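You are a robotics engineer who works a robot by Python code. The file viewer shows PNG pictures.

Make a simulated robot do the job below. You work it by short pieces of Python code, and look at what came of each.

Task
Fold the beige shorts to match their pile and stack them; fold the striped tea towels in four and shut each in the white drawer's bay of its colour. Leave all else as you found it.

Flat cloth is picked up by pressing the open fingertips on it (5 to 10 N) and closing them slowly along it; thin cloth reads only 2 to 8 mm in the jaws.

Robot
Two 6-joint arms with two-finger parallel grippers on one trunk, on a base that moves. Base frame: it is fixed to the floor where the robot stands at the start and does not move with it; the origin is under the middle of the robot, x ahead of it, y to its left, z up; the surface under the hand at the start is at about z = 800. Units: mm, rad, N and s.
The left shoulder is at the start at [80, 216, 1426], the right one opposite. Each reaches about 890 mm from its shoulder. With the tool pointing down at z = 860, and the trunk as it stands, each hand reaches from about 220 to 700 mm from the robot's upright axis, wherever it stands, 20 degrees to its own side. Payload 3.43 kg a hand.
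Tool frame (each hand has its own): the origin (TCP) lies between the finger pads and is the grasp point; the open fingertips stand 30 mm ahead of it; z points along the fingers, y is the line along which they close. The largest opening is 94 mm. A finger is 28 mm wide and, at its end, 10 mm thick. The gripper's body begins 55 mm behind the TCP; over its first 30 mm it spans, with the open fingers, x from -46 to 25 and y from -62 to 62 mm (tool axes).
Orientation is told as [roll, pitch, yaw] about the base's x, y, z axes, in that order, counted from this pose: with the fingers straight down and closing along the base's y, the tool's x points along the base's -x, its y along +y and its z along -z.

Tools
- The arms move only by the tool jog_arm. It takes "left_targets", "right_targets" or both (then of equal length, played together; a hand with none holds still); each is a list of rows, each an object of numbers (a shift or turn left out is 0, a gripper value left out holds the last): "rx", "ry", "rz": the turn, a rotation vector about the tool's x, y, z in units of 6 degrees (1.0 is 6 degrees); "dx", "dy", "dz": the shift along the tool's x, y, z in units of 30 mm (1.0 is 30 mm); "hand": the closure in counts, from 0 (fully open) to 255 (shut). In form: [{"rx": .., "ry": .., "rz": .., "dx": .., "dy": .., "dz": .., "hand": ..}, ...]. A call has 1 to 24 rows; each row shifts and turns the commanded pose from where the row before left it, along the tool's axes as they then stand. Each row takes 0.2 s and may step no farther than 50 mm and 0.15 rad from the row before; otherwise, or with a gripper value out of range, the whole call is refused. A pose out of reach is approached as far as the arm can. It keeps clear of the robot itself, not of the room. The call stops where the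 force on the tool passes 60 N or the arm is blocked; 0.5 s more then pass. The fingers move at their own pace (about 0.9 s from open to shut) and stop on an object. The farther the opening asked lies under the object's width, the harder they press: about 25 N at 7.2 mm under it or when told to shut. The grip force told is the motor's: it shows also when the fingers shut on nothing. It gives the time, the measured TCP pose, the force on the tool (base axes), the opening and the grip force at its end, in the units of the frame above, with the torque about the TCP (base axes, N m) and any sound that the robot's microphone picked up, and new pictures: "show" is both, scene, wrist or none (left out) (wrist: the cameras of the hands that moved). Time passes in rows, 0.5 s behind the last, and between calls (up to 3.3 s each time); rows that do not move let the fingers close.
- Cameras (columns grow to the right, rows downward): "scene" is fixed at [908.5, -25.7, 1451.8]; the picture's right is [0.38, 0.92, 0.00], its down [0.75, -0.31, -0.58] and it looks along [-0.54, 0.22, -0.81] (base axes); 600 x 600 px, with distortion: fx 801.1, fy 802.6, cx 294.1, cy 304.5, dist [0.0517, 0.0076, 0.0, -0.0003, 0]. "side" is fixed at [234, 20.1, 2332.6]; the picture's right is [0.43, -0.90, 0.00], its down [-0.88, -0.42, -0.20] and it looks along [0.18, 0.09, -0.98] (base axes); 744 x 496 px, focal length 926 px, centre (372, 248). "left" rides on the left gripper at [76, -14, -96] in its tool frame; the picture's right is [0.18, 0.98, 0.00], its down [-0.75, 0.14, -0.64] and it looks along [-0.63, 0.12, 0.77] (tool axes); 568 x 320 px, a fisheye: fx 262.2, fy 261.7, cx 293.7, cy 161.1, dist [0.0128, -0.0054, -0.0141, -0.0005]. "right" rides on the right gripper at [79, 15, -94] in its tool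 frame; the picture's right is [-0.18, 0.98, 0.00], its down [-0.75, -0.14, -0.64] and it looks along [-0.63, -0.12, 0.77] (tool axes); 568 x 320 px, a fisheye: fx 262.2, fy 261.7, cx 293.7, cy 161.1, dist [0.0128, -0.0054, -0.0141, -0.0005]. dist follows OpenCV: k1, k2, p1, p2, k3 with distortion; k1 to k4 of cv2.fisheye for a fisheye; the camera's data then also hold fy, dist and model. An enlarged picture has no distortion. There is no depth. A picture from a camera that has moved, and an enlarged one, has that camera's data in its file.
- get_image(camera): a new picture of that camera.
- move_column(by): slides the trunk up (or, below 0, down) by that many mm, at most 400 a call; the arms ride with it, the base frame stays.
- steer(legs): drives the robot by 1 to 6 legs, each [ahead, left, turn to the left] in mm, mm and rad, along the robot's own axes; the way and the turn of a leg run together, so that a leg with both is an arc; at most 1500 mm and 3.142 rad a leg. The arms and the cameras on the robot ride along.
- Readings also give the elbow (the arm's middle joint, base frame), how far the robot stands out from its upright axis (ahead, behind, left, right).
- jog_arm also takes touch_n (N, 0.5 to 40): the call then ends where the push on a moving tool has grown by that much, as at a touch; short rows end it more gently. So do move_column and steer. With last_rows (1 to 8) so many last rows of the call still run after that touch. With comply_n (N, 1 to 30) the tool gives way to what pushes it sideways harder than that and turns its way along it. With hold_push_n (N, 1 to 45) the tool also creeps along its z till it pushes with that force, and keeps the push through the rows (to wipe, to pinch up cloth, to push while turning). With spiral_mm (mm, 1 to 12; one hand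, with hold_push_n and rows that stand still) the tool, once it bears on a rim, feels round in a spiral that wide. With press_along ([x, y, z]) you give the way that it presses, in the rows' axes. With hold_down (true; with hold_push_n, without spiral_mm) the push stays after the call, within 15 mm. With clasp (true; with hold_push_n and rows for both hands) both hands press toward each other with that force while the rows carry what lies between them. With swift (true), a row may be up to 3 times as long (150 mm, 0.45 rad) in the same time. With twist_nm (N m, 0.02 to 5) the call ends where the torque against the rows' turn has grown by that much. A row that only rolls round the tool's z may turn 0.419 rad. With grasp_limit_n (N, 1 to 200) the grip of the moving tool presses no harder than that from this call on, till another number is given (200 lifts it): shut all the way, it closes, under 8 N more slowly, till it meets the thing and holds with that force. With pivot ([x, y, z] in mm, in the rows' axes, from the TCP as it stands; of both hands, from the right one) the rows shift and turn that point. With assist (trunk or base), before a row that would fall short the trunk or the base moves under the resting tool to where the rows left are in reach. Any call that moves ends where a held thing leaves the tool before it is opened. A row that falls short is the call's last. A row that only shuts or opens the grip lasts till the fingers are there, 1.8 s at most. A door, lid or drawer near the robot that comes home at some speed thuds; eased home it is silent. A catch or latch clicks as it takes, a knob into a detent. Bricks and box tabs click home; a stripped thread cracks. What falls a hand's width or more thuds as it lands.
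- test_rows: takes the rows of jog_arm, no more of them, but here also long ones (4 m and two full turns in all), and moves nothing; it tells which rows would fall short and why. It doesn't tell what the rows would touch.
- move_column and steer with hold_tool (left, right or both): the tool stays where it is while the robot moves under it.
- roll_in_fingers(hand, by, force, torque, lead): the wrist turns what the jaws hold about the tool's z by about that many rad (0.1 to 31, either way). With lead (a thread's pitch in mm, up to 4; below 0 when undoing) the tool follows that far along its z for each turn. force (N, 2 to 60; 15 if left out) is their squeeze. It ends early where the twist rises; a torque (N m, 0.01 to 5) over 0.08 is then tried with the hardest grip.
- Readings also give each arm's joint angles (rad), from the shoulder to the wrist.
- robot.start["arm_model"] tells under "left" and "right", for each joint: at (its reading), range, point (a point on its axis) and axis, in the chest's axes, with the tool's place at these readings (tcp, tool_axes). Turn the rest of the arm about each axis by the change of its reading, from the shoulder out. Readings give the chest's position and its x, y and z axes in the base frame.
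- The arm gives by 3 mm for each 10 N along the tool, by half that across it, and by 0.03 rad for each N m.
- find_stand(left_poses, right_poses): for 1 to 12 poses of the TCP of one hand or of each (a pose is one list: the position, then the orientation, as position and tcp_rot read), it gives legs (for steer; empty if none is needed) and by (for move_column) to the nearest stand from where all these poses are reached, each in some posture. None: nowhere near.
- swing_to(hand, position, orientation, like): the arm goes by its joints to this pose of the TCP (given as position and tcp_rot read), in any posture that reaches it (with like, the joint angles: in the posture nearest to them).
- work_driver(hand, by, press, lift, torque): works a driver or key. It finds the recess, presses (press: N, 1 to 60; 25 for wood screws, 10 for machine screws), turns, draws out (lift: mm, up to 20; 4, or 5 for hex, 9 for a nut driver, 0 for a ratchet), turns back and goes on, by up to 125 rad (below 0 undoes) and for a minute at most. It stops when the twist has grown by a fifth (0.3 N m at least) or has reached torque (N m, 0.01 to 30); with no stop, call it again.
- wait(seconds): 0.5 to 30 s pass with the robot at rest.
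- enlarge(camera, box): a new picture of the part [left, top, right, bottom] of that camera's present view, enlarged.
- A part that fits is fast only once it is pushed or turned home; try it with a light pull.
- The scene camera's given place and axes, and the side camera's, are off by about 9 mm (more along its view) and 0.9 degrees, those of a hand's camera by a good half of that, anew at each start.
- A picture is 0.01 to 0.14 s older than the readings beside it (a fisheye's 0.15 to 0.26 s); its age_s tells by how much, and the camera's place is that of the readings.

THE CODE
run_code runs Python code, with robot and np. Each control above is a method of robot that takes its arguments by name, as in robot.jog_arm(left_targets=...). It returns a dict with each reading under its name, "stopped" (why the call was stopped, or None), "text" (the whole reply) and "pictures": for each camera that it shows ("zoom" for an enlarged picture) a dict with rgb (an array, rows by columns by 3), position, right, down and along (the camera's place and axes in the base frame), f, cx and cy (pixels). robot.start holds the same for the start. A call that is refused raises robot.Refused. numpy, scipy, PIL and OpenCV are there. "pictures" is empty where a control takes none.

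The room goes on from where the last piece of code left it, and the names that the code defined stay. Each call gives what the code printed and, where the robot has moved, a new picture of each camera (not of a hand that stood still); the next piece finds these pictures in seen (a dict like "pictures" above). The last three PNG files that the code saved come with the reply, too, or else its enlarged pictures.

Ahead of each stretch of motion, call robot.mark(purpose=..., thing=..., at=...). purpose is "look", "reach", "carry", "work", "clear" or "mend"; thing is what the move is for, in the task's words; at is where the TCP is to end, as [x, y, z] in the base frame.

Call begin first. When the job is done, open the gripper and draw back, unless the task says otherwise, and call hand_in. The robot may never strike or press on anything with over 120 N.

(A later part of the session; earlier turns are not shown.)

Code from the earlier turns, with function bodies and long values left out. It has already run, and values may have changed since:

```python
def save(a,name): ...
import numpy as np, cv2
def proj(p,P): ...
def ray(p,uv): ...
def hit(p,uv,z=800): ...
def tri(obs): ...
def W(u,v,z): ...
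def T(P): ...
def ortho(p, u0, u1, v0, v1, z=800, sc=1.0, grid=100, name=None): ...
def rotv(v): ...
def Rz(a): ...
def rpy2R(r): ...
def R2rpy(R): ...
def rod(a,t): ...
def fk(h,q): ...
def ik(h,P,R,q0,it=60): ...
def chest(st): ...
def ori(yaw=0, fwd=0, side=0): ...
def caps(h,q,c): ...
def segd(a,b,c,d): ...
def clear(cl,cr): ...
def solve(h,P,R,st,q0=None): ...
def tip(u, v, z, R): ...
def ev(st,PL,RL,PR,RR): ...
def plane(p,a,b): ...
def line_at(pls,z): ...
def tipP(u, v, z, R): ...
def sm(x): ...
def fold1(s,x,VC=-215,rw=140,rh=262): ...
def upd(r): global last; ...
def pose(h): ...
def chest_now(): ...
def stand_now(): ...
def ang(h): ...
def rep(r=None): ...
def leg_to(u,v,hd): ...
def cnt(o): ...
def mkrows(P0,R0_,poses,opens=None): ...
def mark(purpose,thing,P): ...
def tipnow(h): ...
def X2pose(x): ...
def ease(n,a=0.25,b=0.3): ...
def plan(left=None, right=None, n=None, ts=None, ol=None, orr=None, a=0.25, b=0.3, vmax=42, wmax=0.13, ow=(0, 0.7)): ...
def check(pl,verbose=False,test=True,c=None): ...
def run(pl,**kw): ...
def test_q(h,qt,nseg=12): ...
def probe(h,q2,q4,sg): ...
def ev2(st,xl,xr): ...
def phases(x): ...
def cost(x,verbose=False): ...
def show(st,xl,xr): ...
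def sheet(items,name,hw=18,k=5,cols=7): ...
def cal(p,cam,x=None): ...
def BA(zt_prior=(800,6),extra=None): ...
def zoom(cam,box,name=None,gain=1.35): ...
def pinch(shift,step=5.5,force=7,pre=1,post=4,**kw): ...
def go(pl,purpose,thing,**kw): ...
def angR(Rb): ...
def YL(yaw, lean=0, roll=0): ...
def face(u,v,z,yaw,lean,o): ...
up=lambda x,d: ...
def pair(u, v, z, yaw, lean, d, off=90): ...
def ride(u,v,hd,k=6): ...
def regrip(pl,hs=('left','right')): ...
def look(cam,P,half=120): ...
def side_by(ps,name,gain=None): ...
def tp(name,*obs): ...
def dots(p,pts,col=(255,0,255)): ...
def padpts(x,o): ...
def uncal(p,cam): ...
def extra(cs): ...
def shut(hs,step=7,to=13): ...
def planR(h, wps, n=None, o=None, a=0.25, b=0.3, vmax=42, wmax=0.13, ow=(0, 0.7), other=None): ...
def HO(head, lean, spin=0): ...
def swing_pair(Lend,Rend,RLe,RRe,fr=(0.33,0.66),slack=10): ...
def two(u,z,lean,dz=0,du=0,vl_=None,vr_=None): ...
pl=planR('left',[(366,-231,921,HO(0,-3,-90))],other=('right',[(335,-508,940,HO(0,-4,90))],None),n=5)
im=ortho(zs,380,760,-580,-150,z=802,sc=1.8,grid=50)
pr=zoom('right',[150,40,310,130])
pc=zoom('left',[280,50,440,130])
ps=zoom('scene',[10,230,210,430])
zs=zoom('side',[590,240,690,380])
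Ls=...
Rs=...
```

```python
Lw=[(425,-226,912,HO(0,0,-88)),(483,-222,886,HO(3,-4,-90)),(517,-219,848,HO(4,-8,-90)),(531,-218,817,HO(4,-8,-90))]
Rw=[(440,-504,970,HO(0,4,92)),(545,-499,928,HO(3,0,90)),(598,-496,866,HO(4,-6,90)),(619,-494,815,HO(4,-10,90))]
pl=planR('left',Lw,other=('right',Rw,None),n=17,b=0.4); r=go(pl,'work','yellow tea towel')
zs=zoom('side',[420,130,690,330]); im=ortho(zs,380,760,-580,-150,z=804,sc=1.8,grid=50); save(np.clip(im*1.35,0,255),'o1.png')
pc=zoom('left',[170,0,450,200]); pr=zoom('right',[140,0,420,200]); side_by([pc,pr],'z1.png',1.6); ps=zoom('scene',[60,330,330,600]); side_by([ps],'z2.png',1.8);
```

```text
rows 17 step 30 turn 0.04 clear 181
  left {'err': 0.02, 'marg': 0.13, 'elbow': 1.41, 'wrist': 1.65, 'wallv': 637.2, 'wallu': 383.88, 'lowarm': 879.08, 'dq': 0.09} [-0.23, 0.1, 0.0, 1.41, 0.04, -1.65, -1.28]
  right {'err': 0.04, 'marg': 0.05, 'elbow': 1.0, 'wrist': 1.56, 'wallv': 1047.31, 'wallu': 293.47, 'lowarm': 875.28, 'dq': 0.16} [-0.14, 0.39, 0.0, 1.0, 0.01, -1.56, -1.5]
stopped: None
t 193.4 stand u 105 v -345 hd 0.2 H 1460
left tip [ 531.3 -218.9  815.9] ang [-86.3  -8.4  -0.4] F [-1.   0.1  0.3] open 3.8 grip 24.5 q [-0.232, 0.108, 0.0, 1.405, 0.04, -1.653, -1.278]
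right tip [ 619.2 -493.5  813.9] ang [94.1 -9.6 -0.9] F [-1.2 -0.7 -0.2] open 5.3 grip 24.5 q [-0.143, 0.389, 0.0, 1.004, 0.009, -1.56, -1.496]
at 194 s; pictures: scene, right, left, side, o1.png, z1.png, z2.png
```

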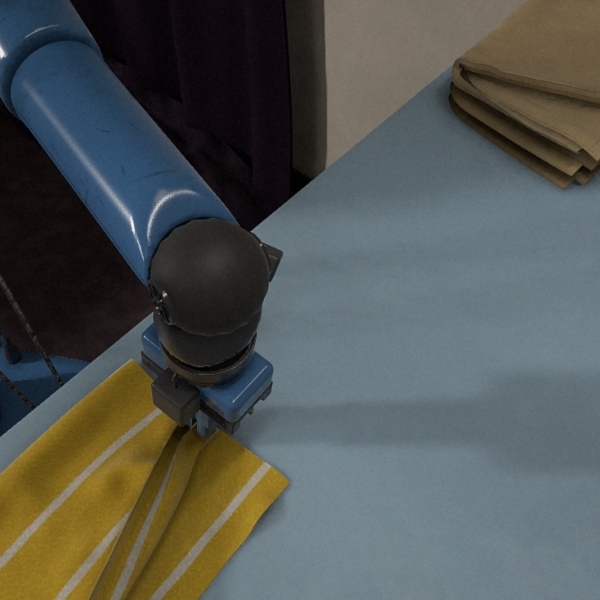

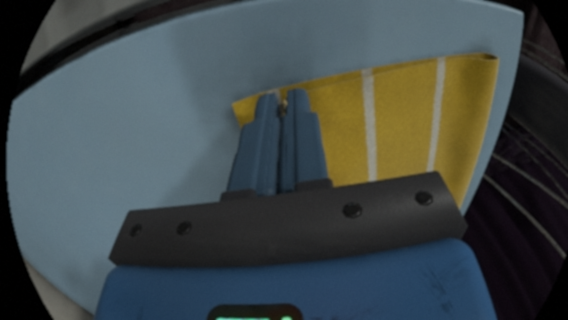

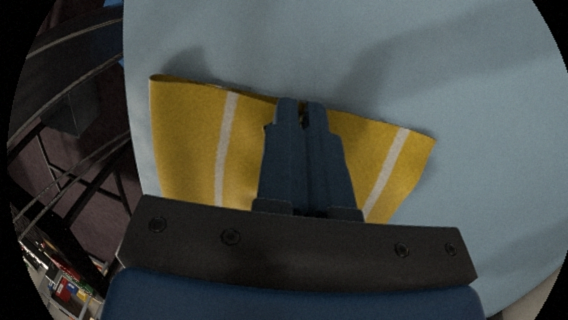

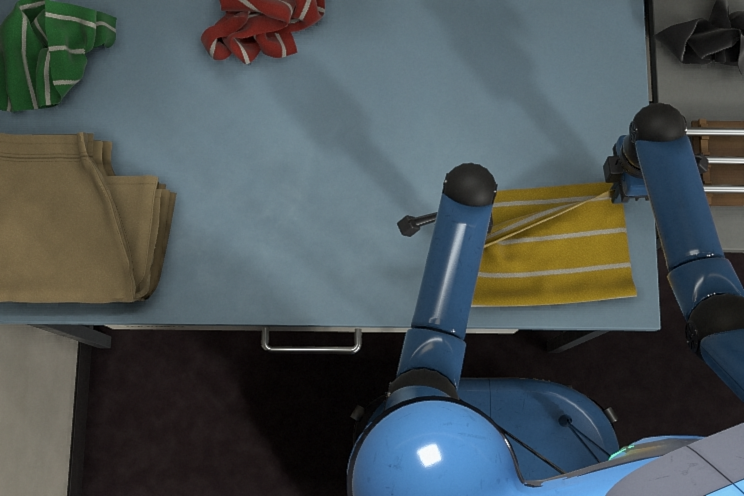

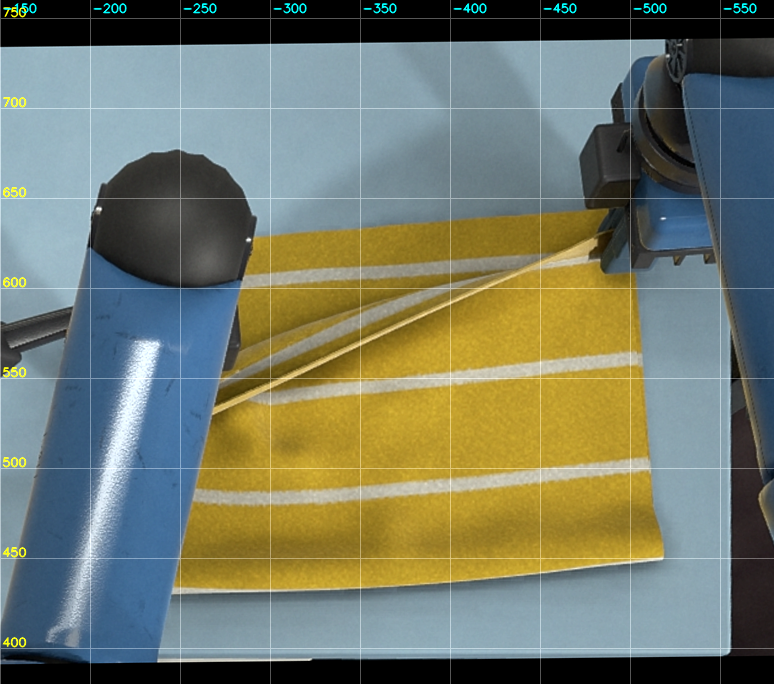

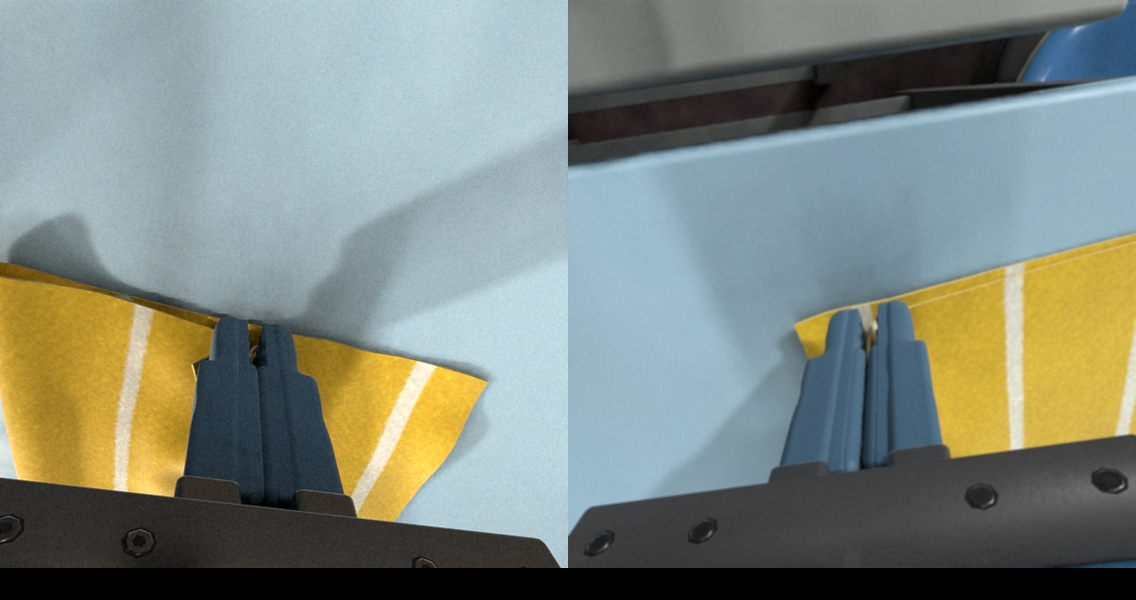

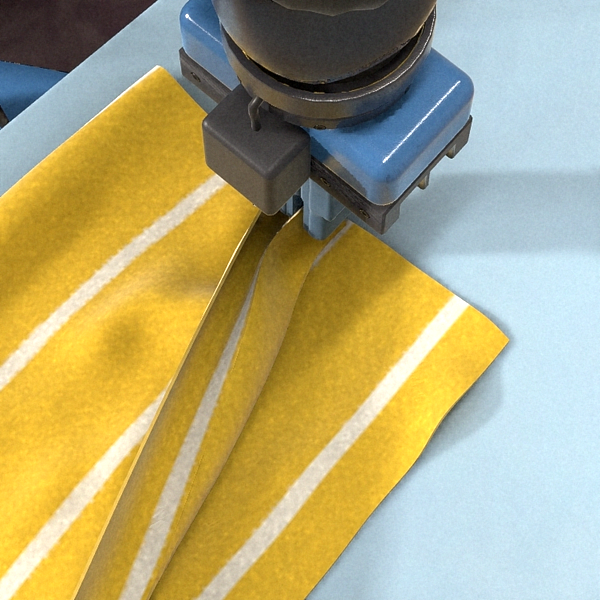

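```python
print(tipnow('left'),tipnow('right'),stand_now())
```

```text
[ 531.3 -218.9  815.9  -86.3   -8.4   -0.4] [ 619.2 -493.5  813.9   94.1   -9.6   -0.9] (np.float64(105.4388490420718), np.float64(-344.6178450293647), np.float64(0.0037224003750311874), np.float64(1460.0))
at 194 s; pictures: none, as the robot has not moved
```

```python
P=W(540,-225,815)
a=look('scene',P,130); b=look('side',P,130)
side_by([a,b],'a.png')
l=cal(robot.get_image(camera='left')['pictures']['left'],'left')
l2=zoom('left',[120,40,460,320])
side_by([l2],'b.png')
ps=cal(robot.get_image(camera='side')['pictures']['side'],'side'); pc=cal(robot.get_image(camera='scene')['pictures']['scene'],'scene')
side_by([pc,ps],'c.png')
```

```text
at 199 s; pictures: a.png, b.png, c.png
```

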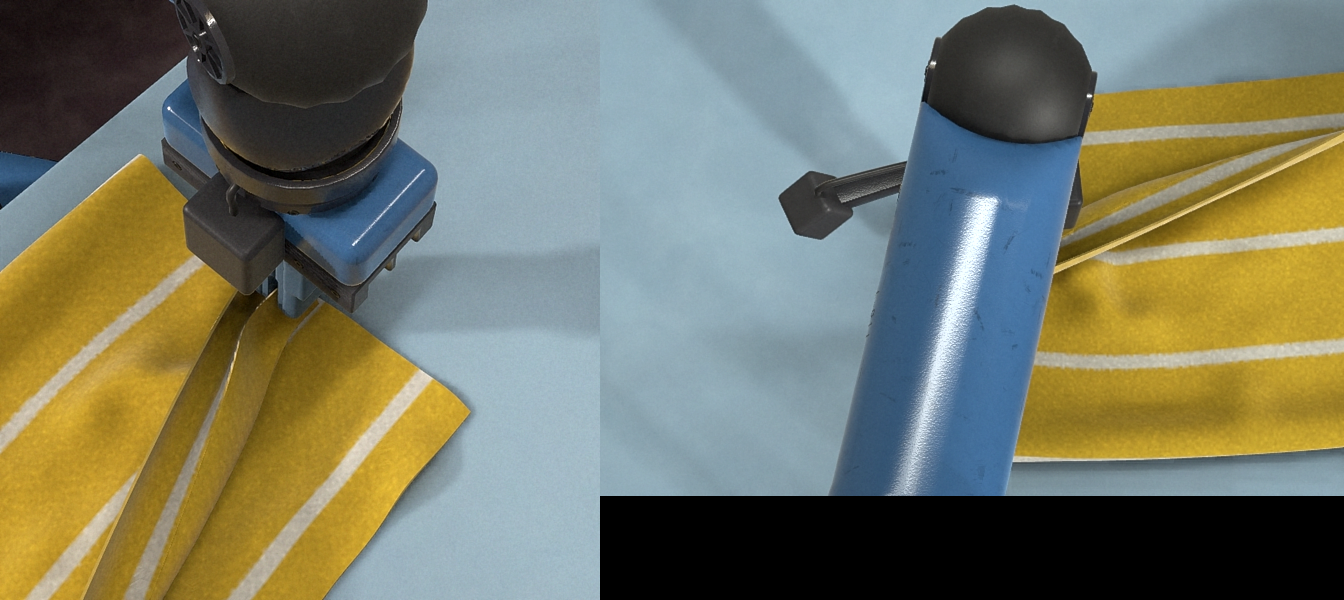

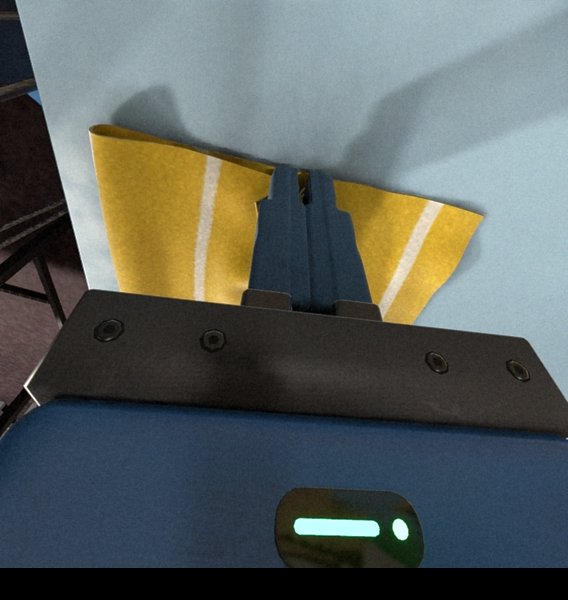

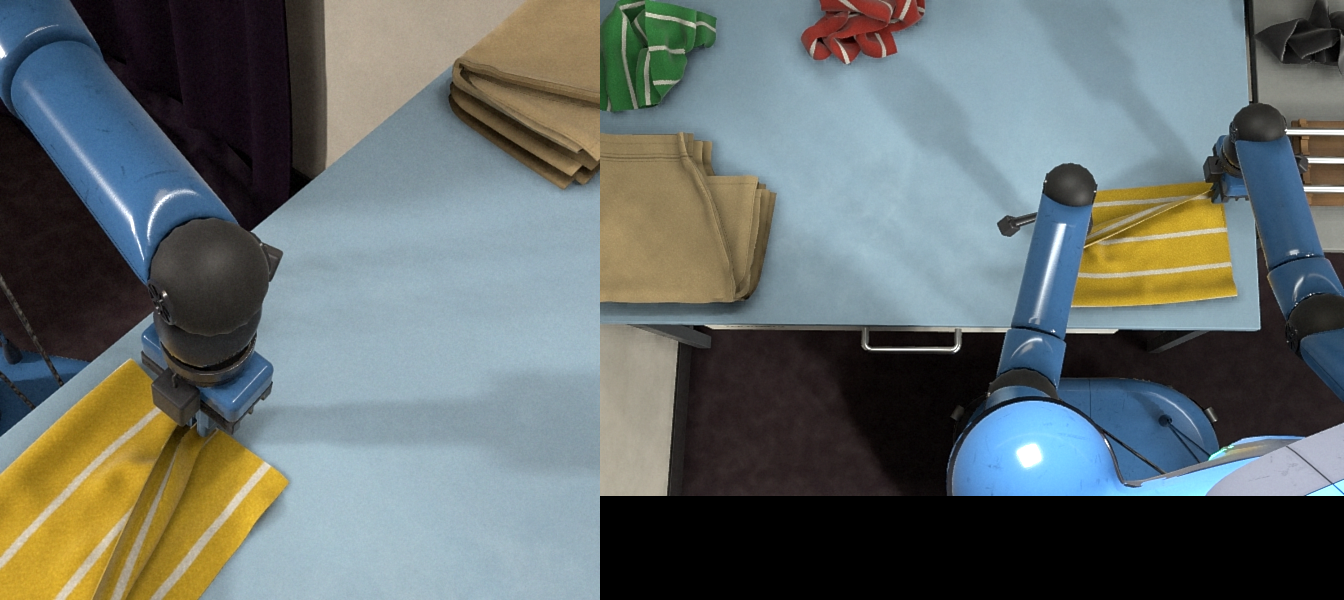

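```python
t=tipnow('left')
R=pose('left')[1]
mark('mend','yellow tea towel',W(t[0],t[1],t[2]+60)-30*R[:,2])
r=upd(robot.jog_arm(left_targets=[{'hand':cnt(14)},{'hand':cnt(24)}]))
pl=planR('left',[(t[0],t[1]+3,t[2]+25,R),(t[0],t[1]+10,t[2]+55,R)],n=5,o=34,ow=(0.2,1))
go(pl,'mend','yellow tea towel')
P=W(540,-235,815)
a=look('scene',P,110); b=look('side',P,130); l2=zoom('left',[150,20,450,320])
side_by([a,l2],'a.png'); side_by([b],'b.png')
```

```text
rows 5 step 14 turn 0.00 clear 185
  left {'err': 0.0, 'marg': 0.18, 'elbow': 1.43, 'wrist': 1.68, 'wallv': 681.67, 'wallu': 382.77, 'lowarm': 885.75, 'dq': 0.05} [-0.21, 0.09, 0.0, 1.6, 0.04, -1.83, -1.3]
stopped: None
t 201.5 stand u 105 v -345 hd 0.2 H 1460
left tip [ 530.9 -208.9  870.5] ang [-86.3  -8.2  -0.5] F [ 0.7  2.7 -0.5] open 34.3 grip 0.1 q [-0.206, 0.087, 0.0, 1.604, 0.038, -1.829, -1.297]
right tip [ 618.9 -493.6  814.1] ang [94.1 -9.8 -1. ] F [ 0.  -2.8 -0.7] open 5.0 grip 24.3 q [-0.143, 0.389, 0.0, 1.002, 0.009, -1.562, -1.496]
at 202 s; pictures: scene, left, side, a.png, b.png
```

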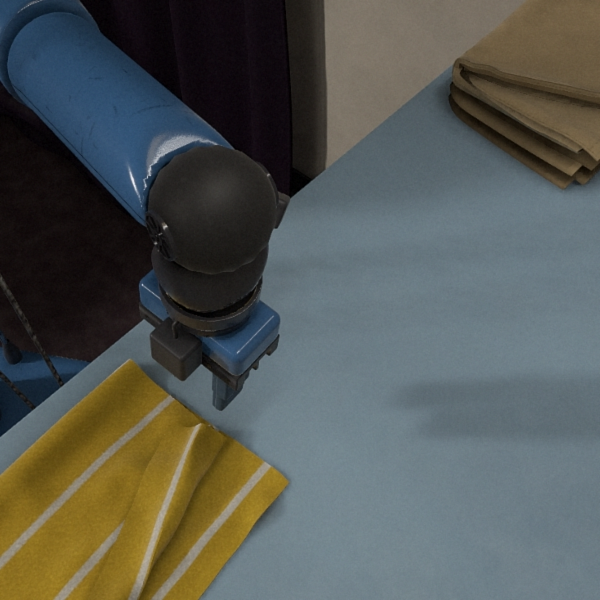

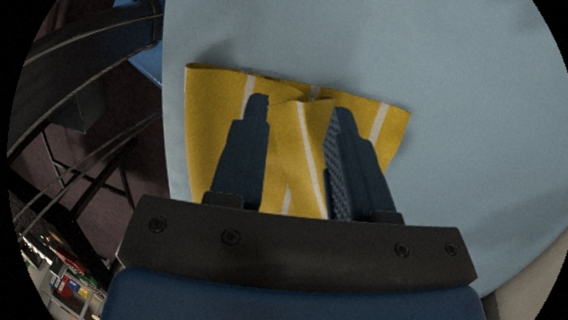

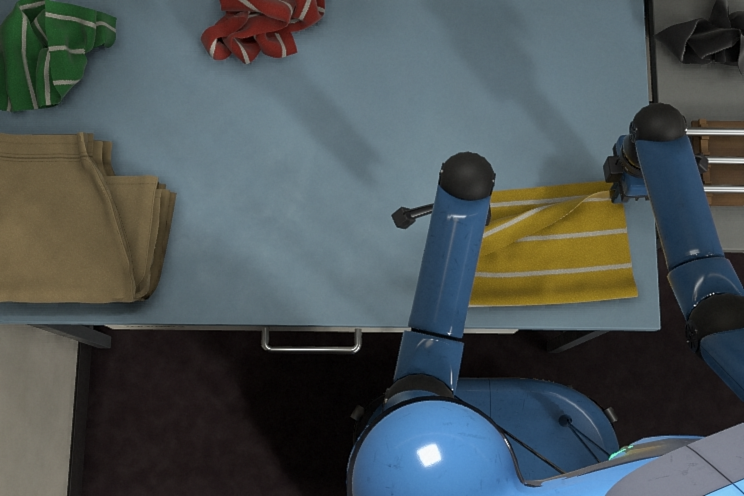

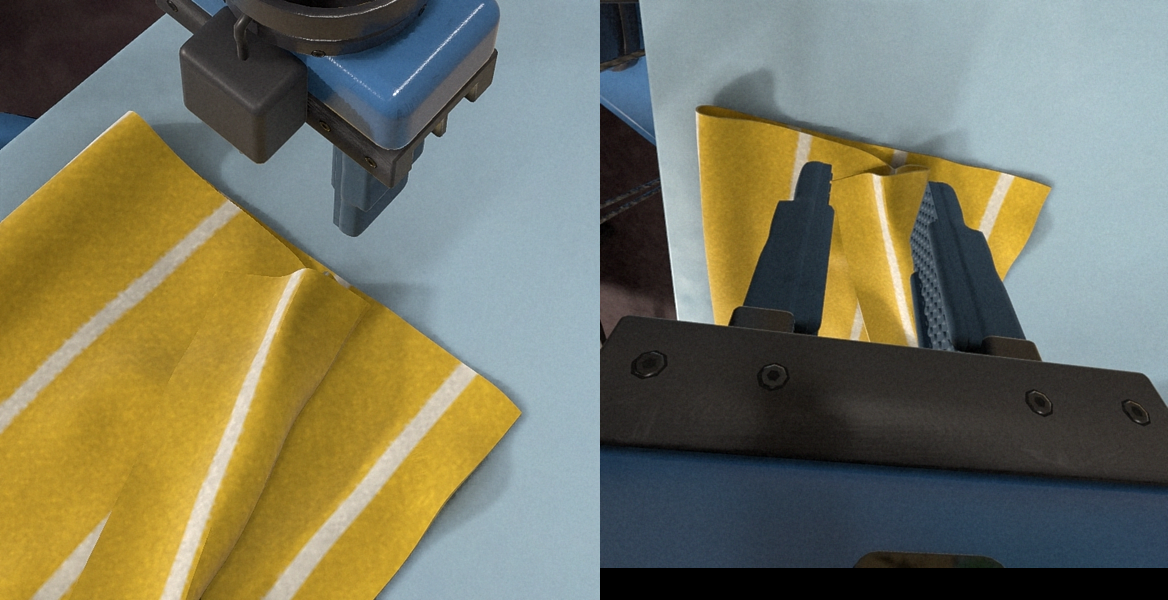

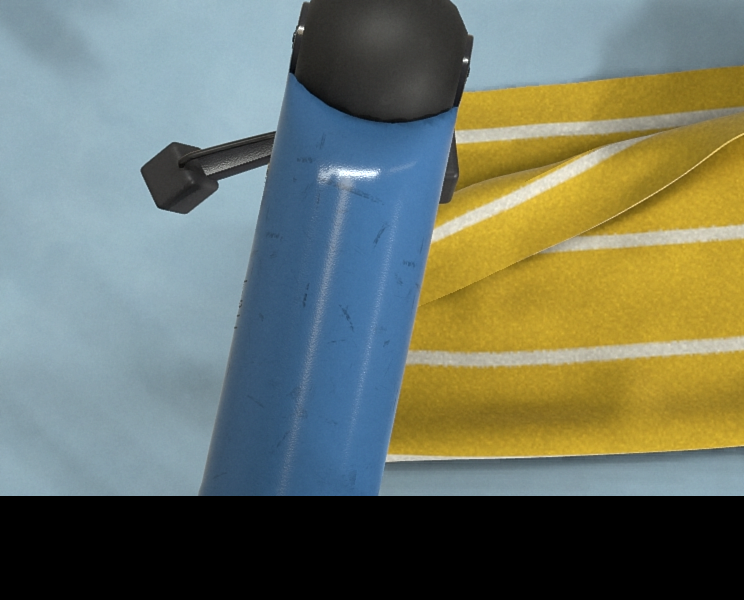

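```python
P=W(515,-225,812)
a=look('scene',P,45); l=cal(robot.get_image(camera='left')['pictures']['left'],'left'); uv=proj(l,P); print(uv)
l2=zoom('left',[uv[0]-55,uv[1]-55,uv[0]+55,uv[1]+55])
side_by([a,l2],'a.png')
```

```text
[283.   95.9]
at 206 s; pictures: a.png
```

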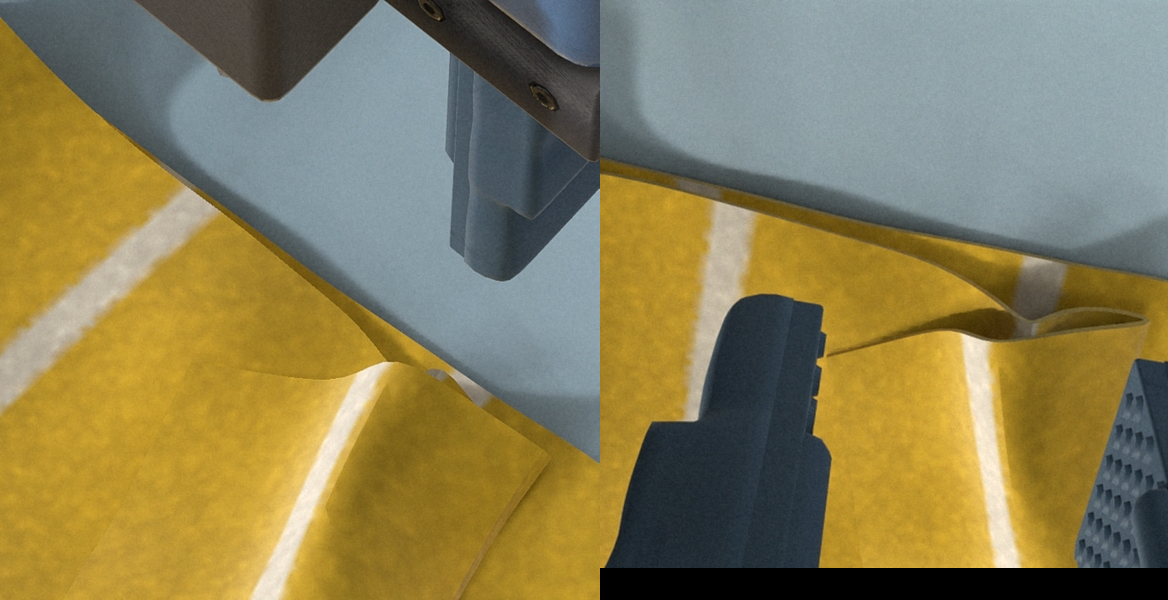

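```python
tp('corner',(a,(240,369)),(l2,(224,356)))
tp('stripe end',(a,(378,365)),(l2,(375,336)))
tp('fold',(a,(547,455)),(l2,(546,320)))
tp('2nd stripe',(a,(436,372)),(l2,(426,322)))
tp('3rd stripe top',(a,(205,200)),(l2,(135,206)))
tp('bottom stripe',(a,(472,390)),(l2,(444,258)))
```

```text
corner [ 508.9 -238.1  805.4] [3.9, 3.9]
stripe end [ 529.9 -225.   811.5] [0.6, 0.6]
fold [ 556.1 -216.8  804.6] [0.5, 0.5]
2nd stripe [ 537.2 -220.1  811.4] [0.5, 0.5]
3rd stripe top [ 485.9 -219.9  801.8] [0.6, 0.6]
bottom stripe [ 537.4 -214.6  797.6] [0.6, 0.6]
at 206 s; pictures: none, as the robot has not moved
```

```python
R=ori(-82,3,0)
y=T(R[:,1]); y=y*np.sign(y[0]); print(y)
o=66
def nf(u,v,z): return tuple(np.array([u,v,z])+y*o/2)+(R,)
pl=planR('left',[nf(493,-243,835),nf(491,-250,810),nf(497,-249,805.6),nf(530,-244,805.3),nf(570,-238,805.3)],n=16,o=o,ow=(0,0.3))
for p in pl['poses']['left']: print((T(p[0]+30*p[1][:,2])-y*o/2).round(1))
go(pl,'mend','yellow tea towel')
P=W(570,-235,812)
a=look('scene',P,110); l2=zoom('left',[150,20,450,320])
side_by([a,l2],'a.png')
```

```text
[1.  0.1 0.1]
[ 498.1 -215.   868.2]
[ 497.5 -219.1  866.2]
[ 496.6 -224.8  861.9]
[ 495.5 -231.   855.2]
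[ 494.5 -236.6  847.1]
[ 493.4 -241.6  838. ]
[ 491.9 -246.1  826.7]
[ 490.8 -249.7  812.6]
[ 499.4 -248.6  805.5]
[ 512.5 -246.6  805.4]
[ 526.4 -244.5  805.3]
[ 539.7 -242.5  805.3]
[ 551.8 -240.7  805.3]
[ 561.5 -239.3  805.3]
[ 567.8 -238.3  805.3]
[ 570.  -238.   805.3]
rows 16 step 14 turn 0.05 clear 163
  left {'err': 0.02, 'marg': 0.19, 'elbow': 1.27, 'wrist': 1.41, 'wallv': 681.68, 'wallu': 332.3, 'lowarm': 873.11, 'dq': 0.06} [-0.26, 0.2, 0.0, 1.27, -0.01, -1.41, -1.18]
stopped: None
t 212.9 stand u 105 v -345 hd 0.2 H 1460
left tip [ 603.3 -234.1  806.9] ang [-82.1   3.   -0.1] F [-2.1  0.9 -0.1] open 65.5 grip 0.0 q [-0.257, 0.199, 0.0, 1.267, -0.012, -1.414, -1.178]
right tip [ 618.8 -493.6  814.1] ang [94.1 -9.9 -0.9] F [-0.  -0.5 -0.6] open 5.5 grip 25.6 q [-0.143, 0.391, 0.0, 1.0, 0.009, -1.564, -1.496]
at 213 s; pictures: scene, left, side, a.png
```

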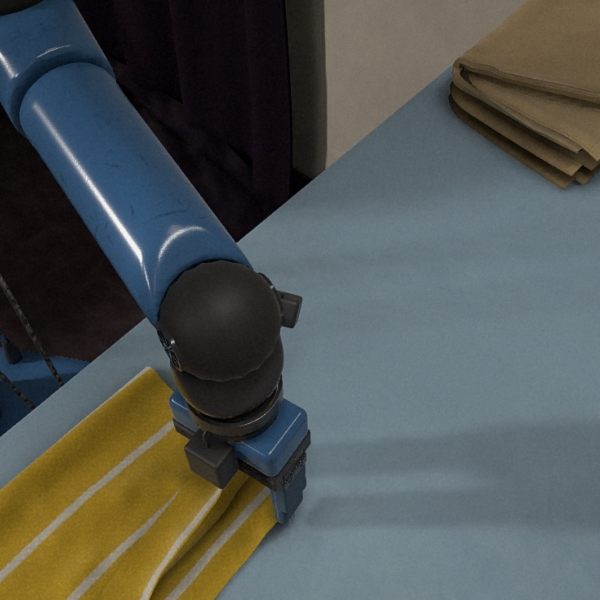

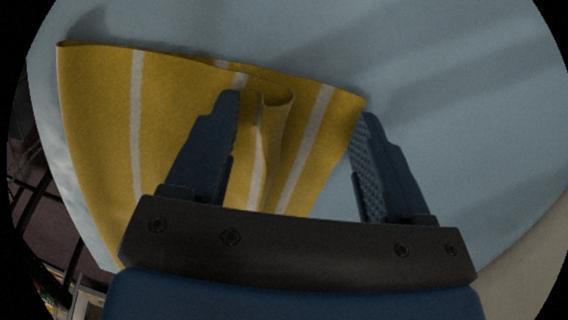

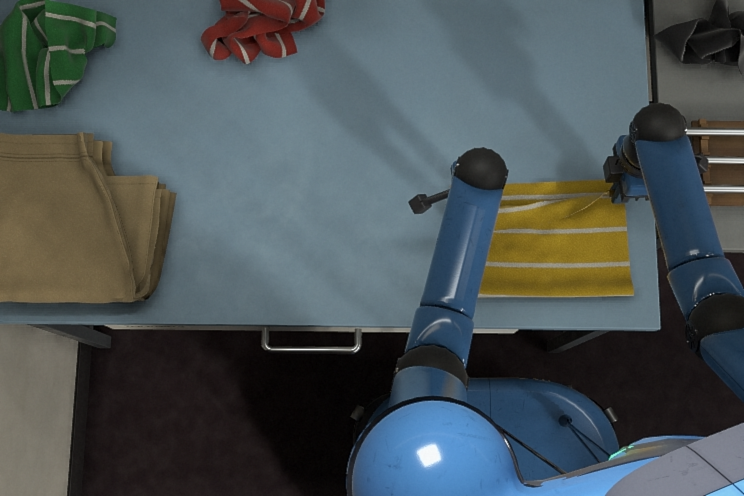

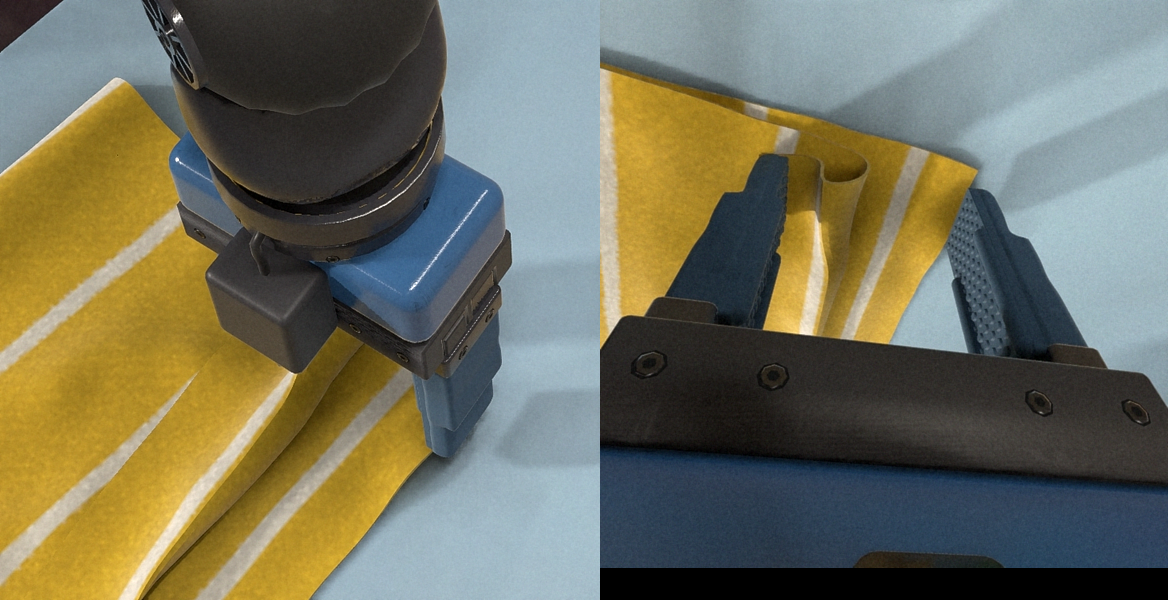

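```python
pl=planR('left',[nf(590,-237,806.5),nf(630,-235,806.0),nf(652,-234,806.5),nf(668,-232,830)],n=12,a=0.2,b=0.2)
for p in pl['poses']['left']: print((T(p[0]+30*p[1][:,2])-y*o/2).round(1))
go(pl,'mend','yellow tea towel')
P=W(600,-260,812)
a=look('scene',P,130); b=look('side',W(560,-350,805),230); l2=zoom('left',[100,20,400,320])
side_by([a,l2],'a.png'); side_by([b],'b.png')
```

```text
[ 574.1 -238.4  805.5]
[ 582.8 -237.6  806.3]
[ 593.4 -236.8  806.5]
[ 604.1 -236.2  806.4]
[ 614.8 -235.7  806.2]
[ 625.5 -235.2  806. ]
[ 636.6 -234.7  806. ]
[ 647.8 -234.3  806.3]
[ 656.  -233.6  807.9]
[ 662.7 -232.9  815.9]
[ 666.8 -232.3  825.7]
[ 668. -232.  830.]
rows 12 step 11 turn 0.00 clear 161
  left {'err': 0.03, 'marg': 0.6, 'elbow': 0.83, 'wrist': 1.27, 'wallv': 681.63, 'wallu': 234.32, 'lowarm': 873.38, 'dq': 0.07} [-0.2, 0.51, 0.0, 0.88, -0.01, -1.33, -1.24]
stopped: None
t 219.6 stand u 106 v -344 hd 0.2 H 1460
left tip [ 700.3 -227.1  831.9] ang [-81.6   3.   -0.1] F [-0.7 -0.   0.1] open 65.5 grip 0.0 q [-0.197, 0.501, 0.0, 0.89, -0.009, -1.339, -1.229]
right tip [ 619.3 -493.5  814.3] ang [94.2 -9.9 -1. ] F [-2.3 -0.  -0.8] open 5.5 grip 24.6 q [-0.143, 0.391, 0.0, 1.0, 0.009, -1.564, -1.496]
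at 220 s; pictures: scene, left, side, a.png, b.png
```

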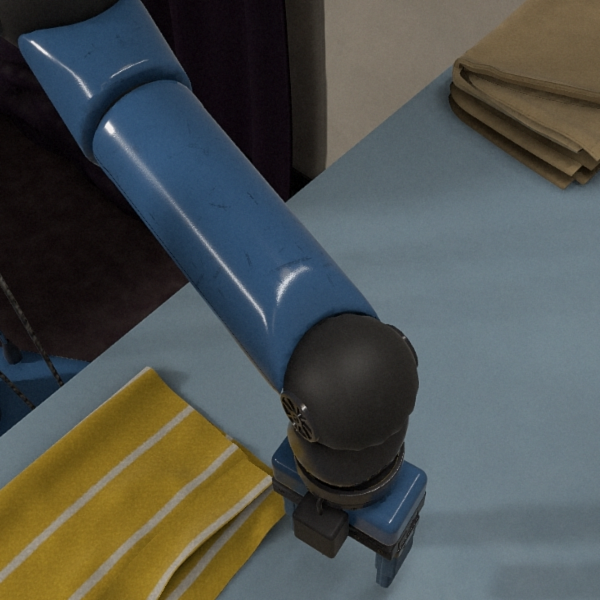

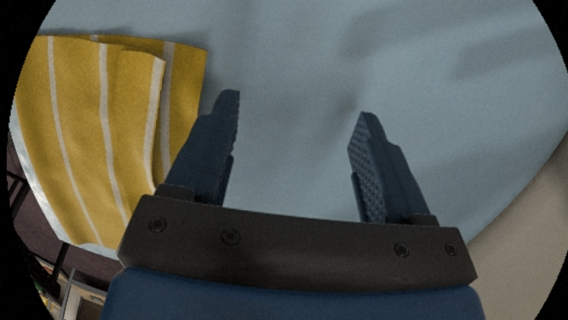

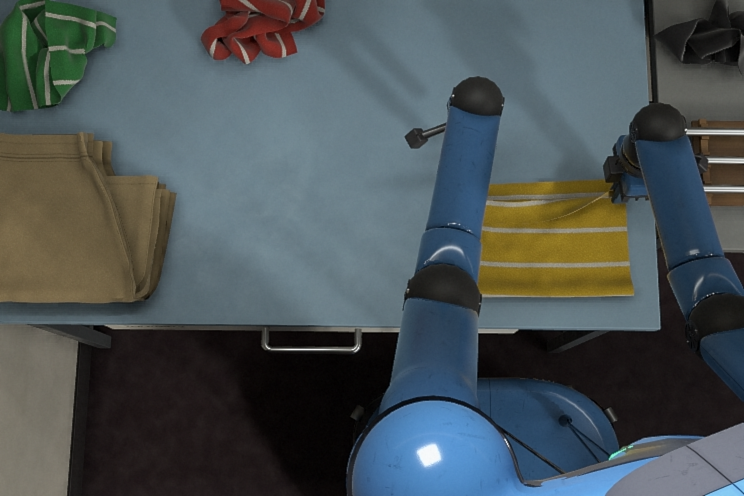

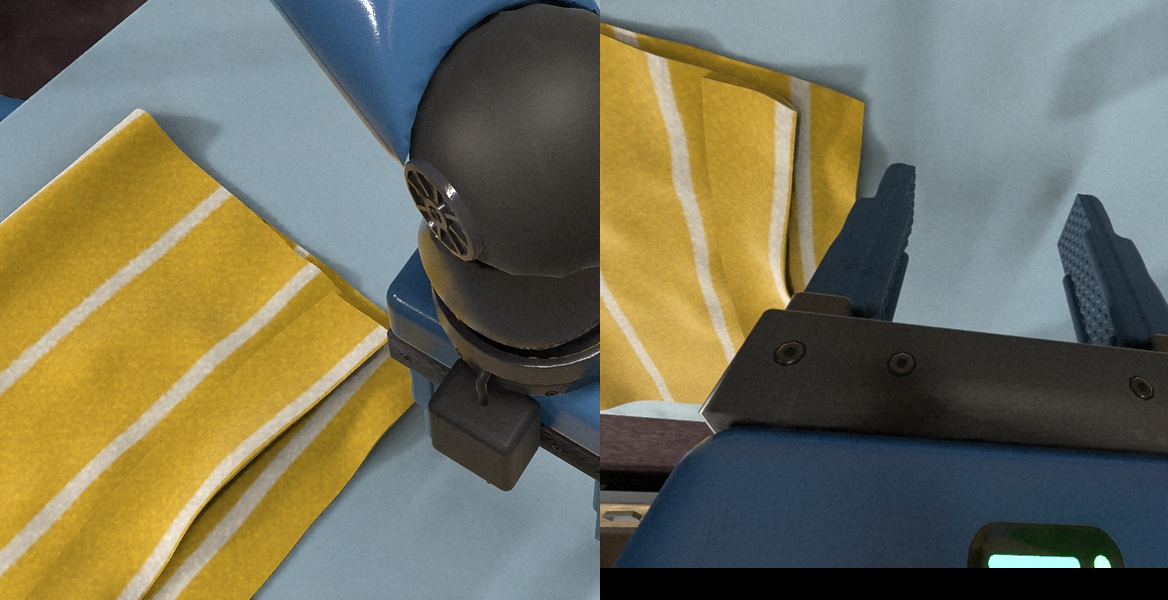

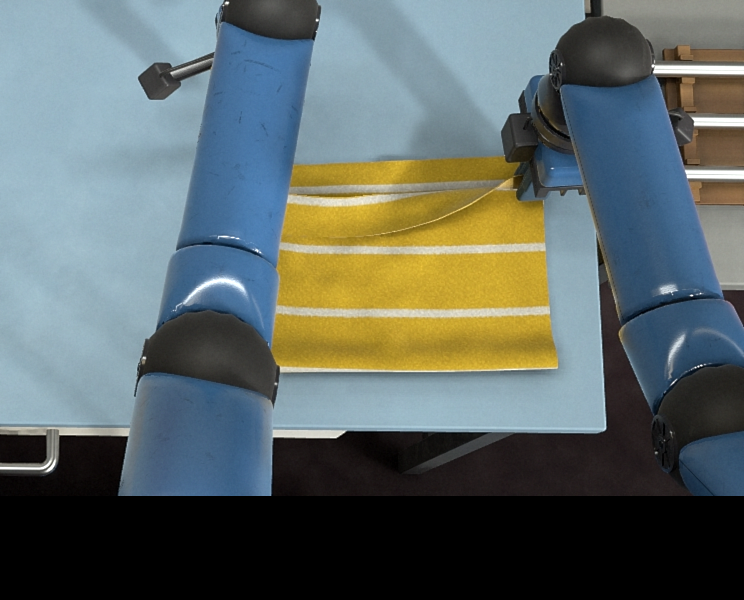

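```python
ps=zoom('side',[470,160,660,310]); pr=zoom('right',[130,0,450,320]); pc=zoom('scene',[20,420,300,600])
side_by([ps,pr],'a.png'); side_by([pc],'b.png')
ortho(ps,430,680,-530,-200,z=806,sc=3,grid=50,name='c.png')
```

```text
at 224 s; pictures: a.png, b.png, c.png
```

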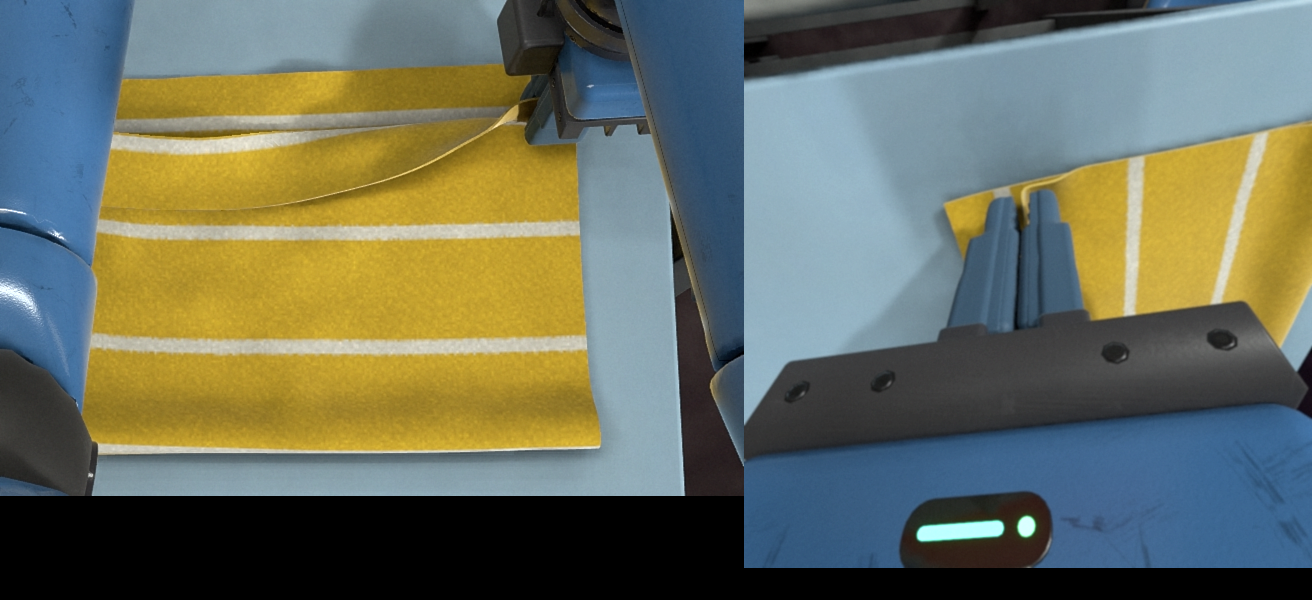

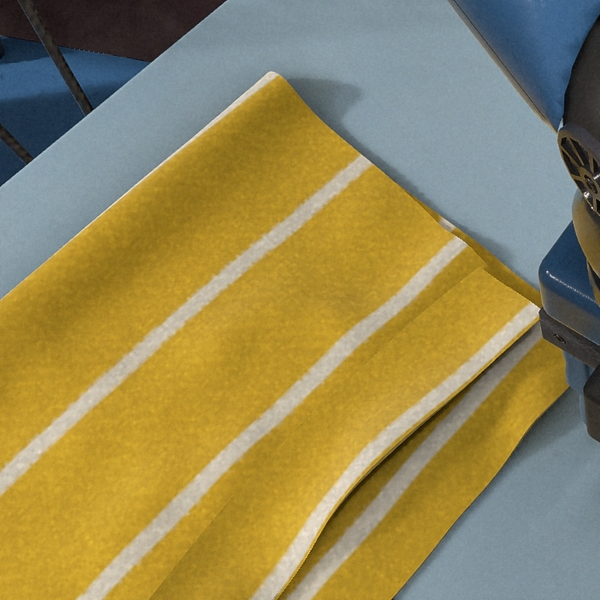

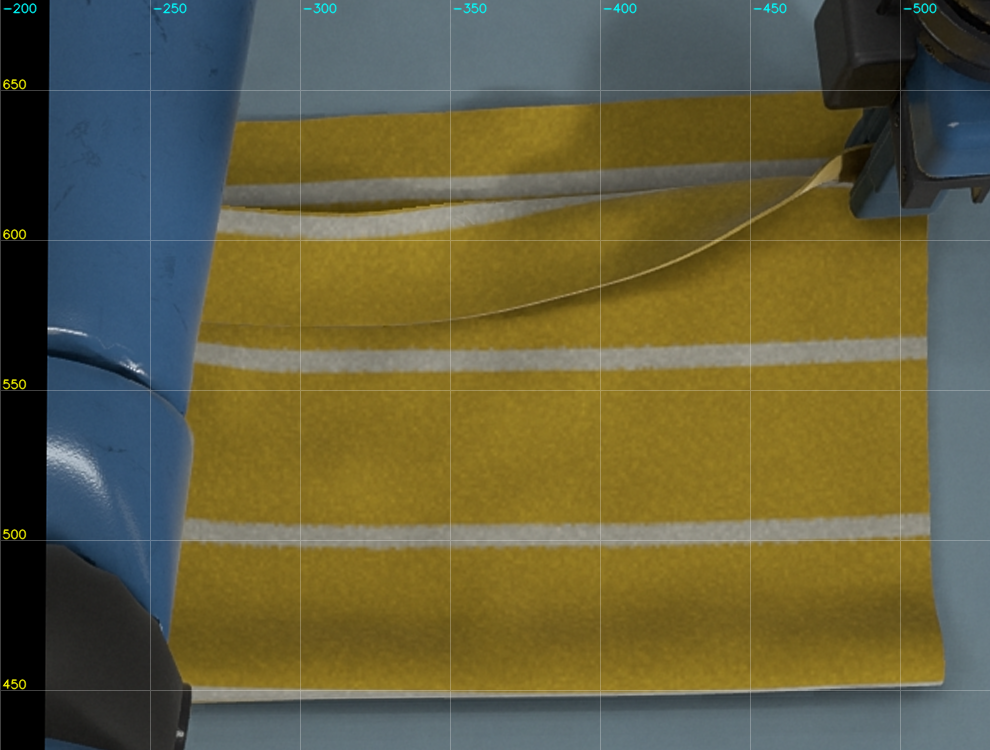

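```python
def nfR(u,v,z,R,o=66):
    y=T(R[:,1]); y=y*np.sign(y[0]); x=T(R[:,0])
    return tuple(np.array([u,v,z+14*abs(x[2])])+y*o/2)+(R,)
RA=ori(-88,3,-13); RB=ori(-80,4,-6); RC=ori(-62,5,3)
wps=[nfR(620,-290,858,ori(-85,3,-6)),nfR(562,-375,850,RA),nfR(558,-384,812,RA),nfR(566,-384,805.5,RA),nfR(598,-380,805.5,RA),nfR(615,-350,805.5,RB),nfR(616,-315,805.5,RC)]
pl=planR('left',wps,n=24,a=0.15,b=0.15)
for p in pl['poses']['left']:
    y=T(p[1][:,1]); y=y*np.sign(y[0]); x=T(p[1][:,0]); c=T(p[0]+30*p[1][:,2])-y*33
    conn=T(p[0]+p[1]@np.array([-60,0,-105]))
    print(c.round(1),round(c[2]-14*abs(x[2]),1),conn.round(0))
P,R=pose('right'); print('right conn',T(P+R@np.array([-60,0,-105])))
check(pl)
```

```text
[ 665.1 -234.8  832.6] 832.4 [ 699. -289.  970.]
[ 657.8 -243.1  839. ] 838.6 [ 691. -295.  977.]
[ 647.4 -255.4  847.6] 846.9 [ 680. -305.  987.]
[ 635.7 -269.7  855.2] 854.1 [ 668. -316.  996.]
[ 624.1 -284.6  859.2] 857.8 [ 655. -328. 1001.]
[ 612.1 -300.8  859.5] 857.7 [ 643. -341. 1002.]
[ 598.5 -319.7  859. ] 856.8 [ 628. -356. 1003.]
[ 584.8 -339.3  858. ] 855.5 [ 614. -372. 1003.]
[ 572.9 -357.1  856.5] 853.6 [ 601. -386. 1002.]
[ 564.4 -370.5  854.5] 851.4 [ 592. -398. 1001.]
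[ 560.5 -378.2  847.9] 844.7 [ 588. -405.  994.]
[ 558.3 -383.2  824.3] 821.2 [ 586. -410.  971.]
[ 566.5 -384.   808.7] 805.5 [ 594. -411.  955.]
[ 589.7 -383.4  808.7] 805.4 [ 618. -410.  955.]
[ 600.5 -375.4  808.6] 805.5 [ 629. -403.  955.]
[ 606.9 -363.6  808. ] 805.4 [ 637. -396.  953.]
[ 613.1 -353.1  807.3] 805.4 [ 645. -390.  950.]
[ 617.4 -345.6  807. ] 805.7 [ 652. -386.  948.]
[ 620.  -338.3  806.7] 805.8 [ 657. -381.  947.]
[ 620.9 -331.   806.4] 805.8 [ 660. -375.  946.]
[ 620.3 -324.2  806.1] 805.8 [ 662. -368.  945.]
[ 618.6 -319.   805.8] 805.7 [ 662. -363.  944.]
[ 616.8 -315.9  805.6] 805.6 [ 662. -361.  943.]
[ 616.  -315.   805.6] 805.5 [ 661. -360.  943.]
right conn [ 638.1 -431.5  947.1]
rows 24 step 24 turn 0.08 clear 39
  left {'err': 0.04, 'marg': 0.52, 'elbow': 0.91, 'wrist': 1.23, 'wallv': 681.58, 'wallu': 237.31, 'lowarm': 872.77, 'dq': 0.11} [-0.4, 0.39, 0.0, 0.99, -0.08, -1.32, -0.67]
  test: every row is in reach
at 227 s; pictures: scene, side
```

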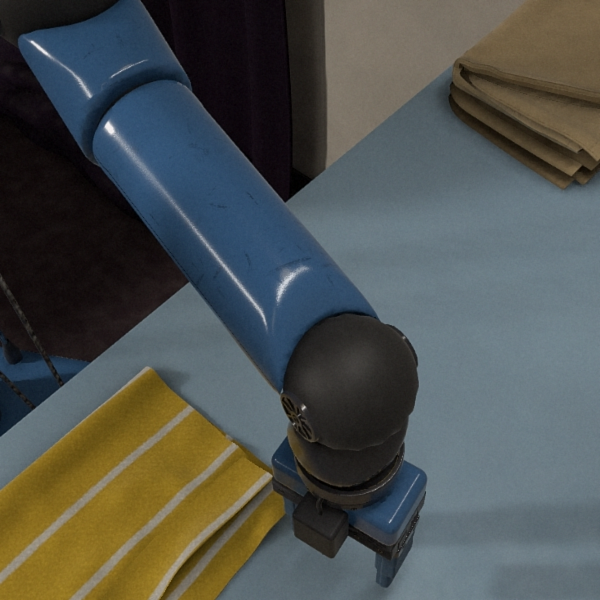

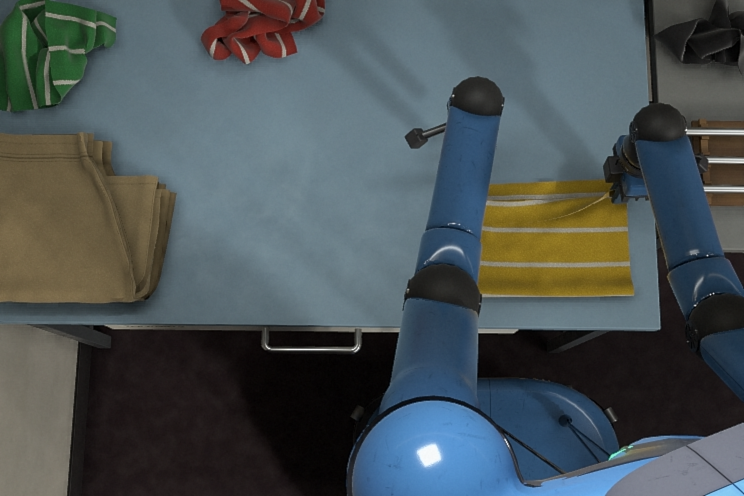

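```python
RA=ori(-88,3,-16)
wps=[nfR(620,-290,858,ori(-85,3,-7)),nfR(560,-372,848,RA),nfR(555,-382,812,RA),nfR(563,-382,805.5,RA),nfR(598,-379,805.5,RA),nfR(613,-350,805.5,RB),nfR(616,-315,805.5,RC)]
pl=planR('left',wps,n=24,a=0.12,b=0.12)
go(pl,'mend','yellow tea towel')
ps=zoom('side',[470,160,660,310]); l2=zoom('left',[100,20,400,320]); pc=zoom('scene',[20,380,340,600])
side_by([pc,l2],'a.png'); side_by([ps],'b.png')
```

```text
rows 24 step 23 turn 0.08 clear 47
  left {'err': 0.01, 'marg': 0.52, 'elbow': 0.92, 'wrist': 1.22, 'wallv': 681.58, 'wallu': 237.85, 'lowarm': 872.78, 'dq': 0.11} [-0.4, 0.39, 0.0, 0.99, -0.08, -1.32, -0.67]
stopped: None
t 235.8 stand u 106 v -345 hd 0.2 H 1460
left tip [ 644.6 -299.   809.2] ang [-62.1   5.1   3.3] F [-0.2  0.5 -0.1] open 65.5 grip 0.0 q [-0.4, 0.386, 0.0, 0.998, -0.089, -1.325, -0.67]
right tip [ 619.1 -493.6  814.2] ang [94.2 -9.9 -1. ] F [ 0.3 -1.1  0.5] open 5.8 grip 25.0 q [-0.143, 0.391, 0.0, 1.0, 0.009, -1.564, -1.496]
at 236 s; pictures: scene, left, side, a.png, b.png
```

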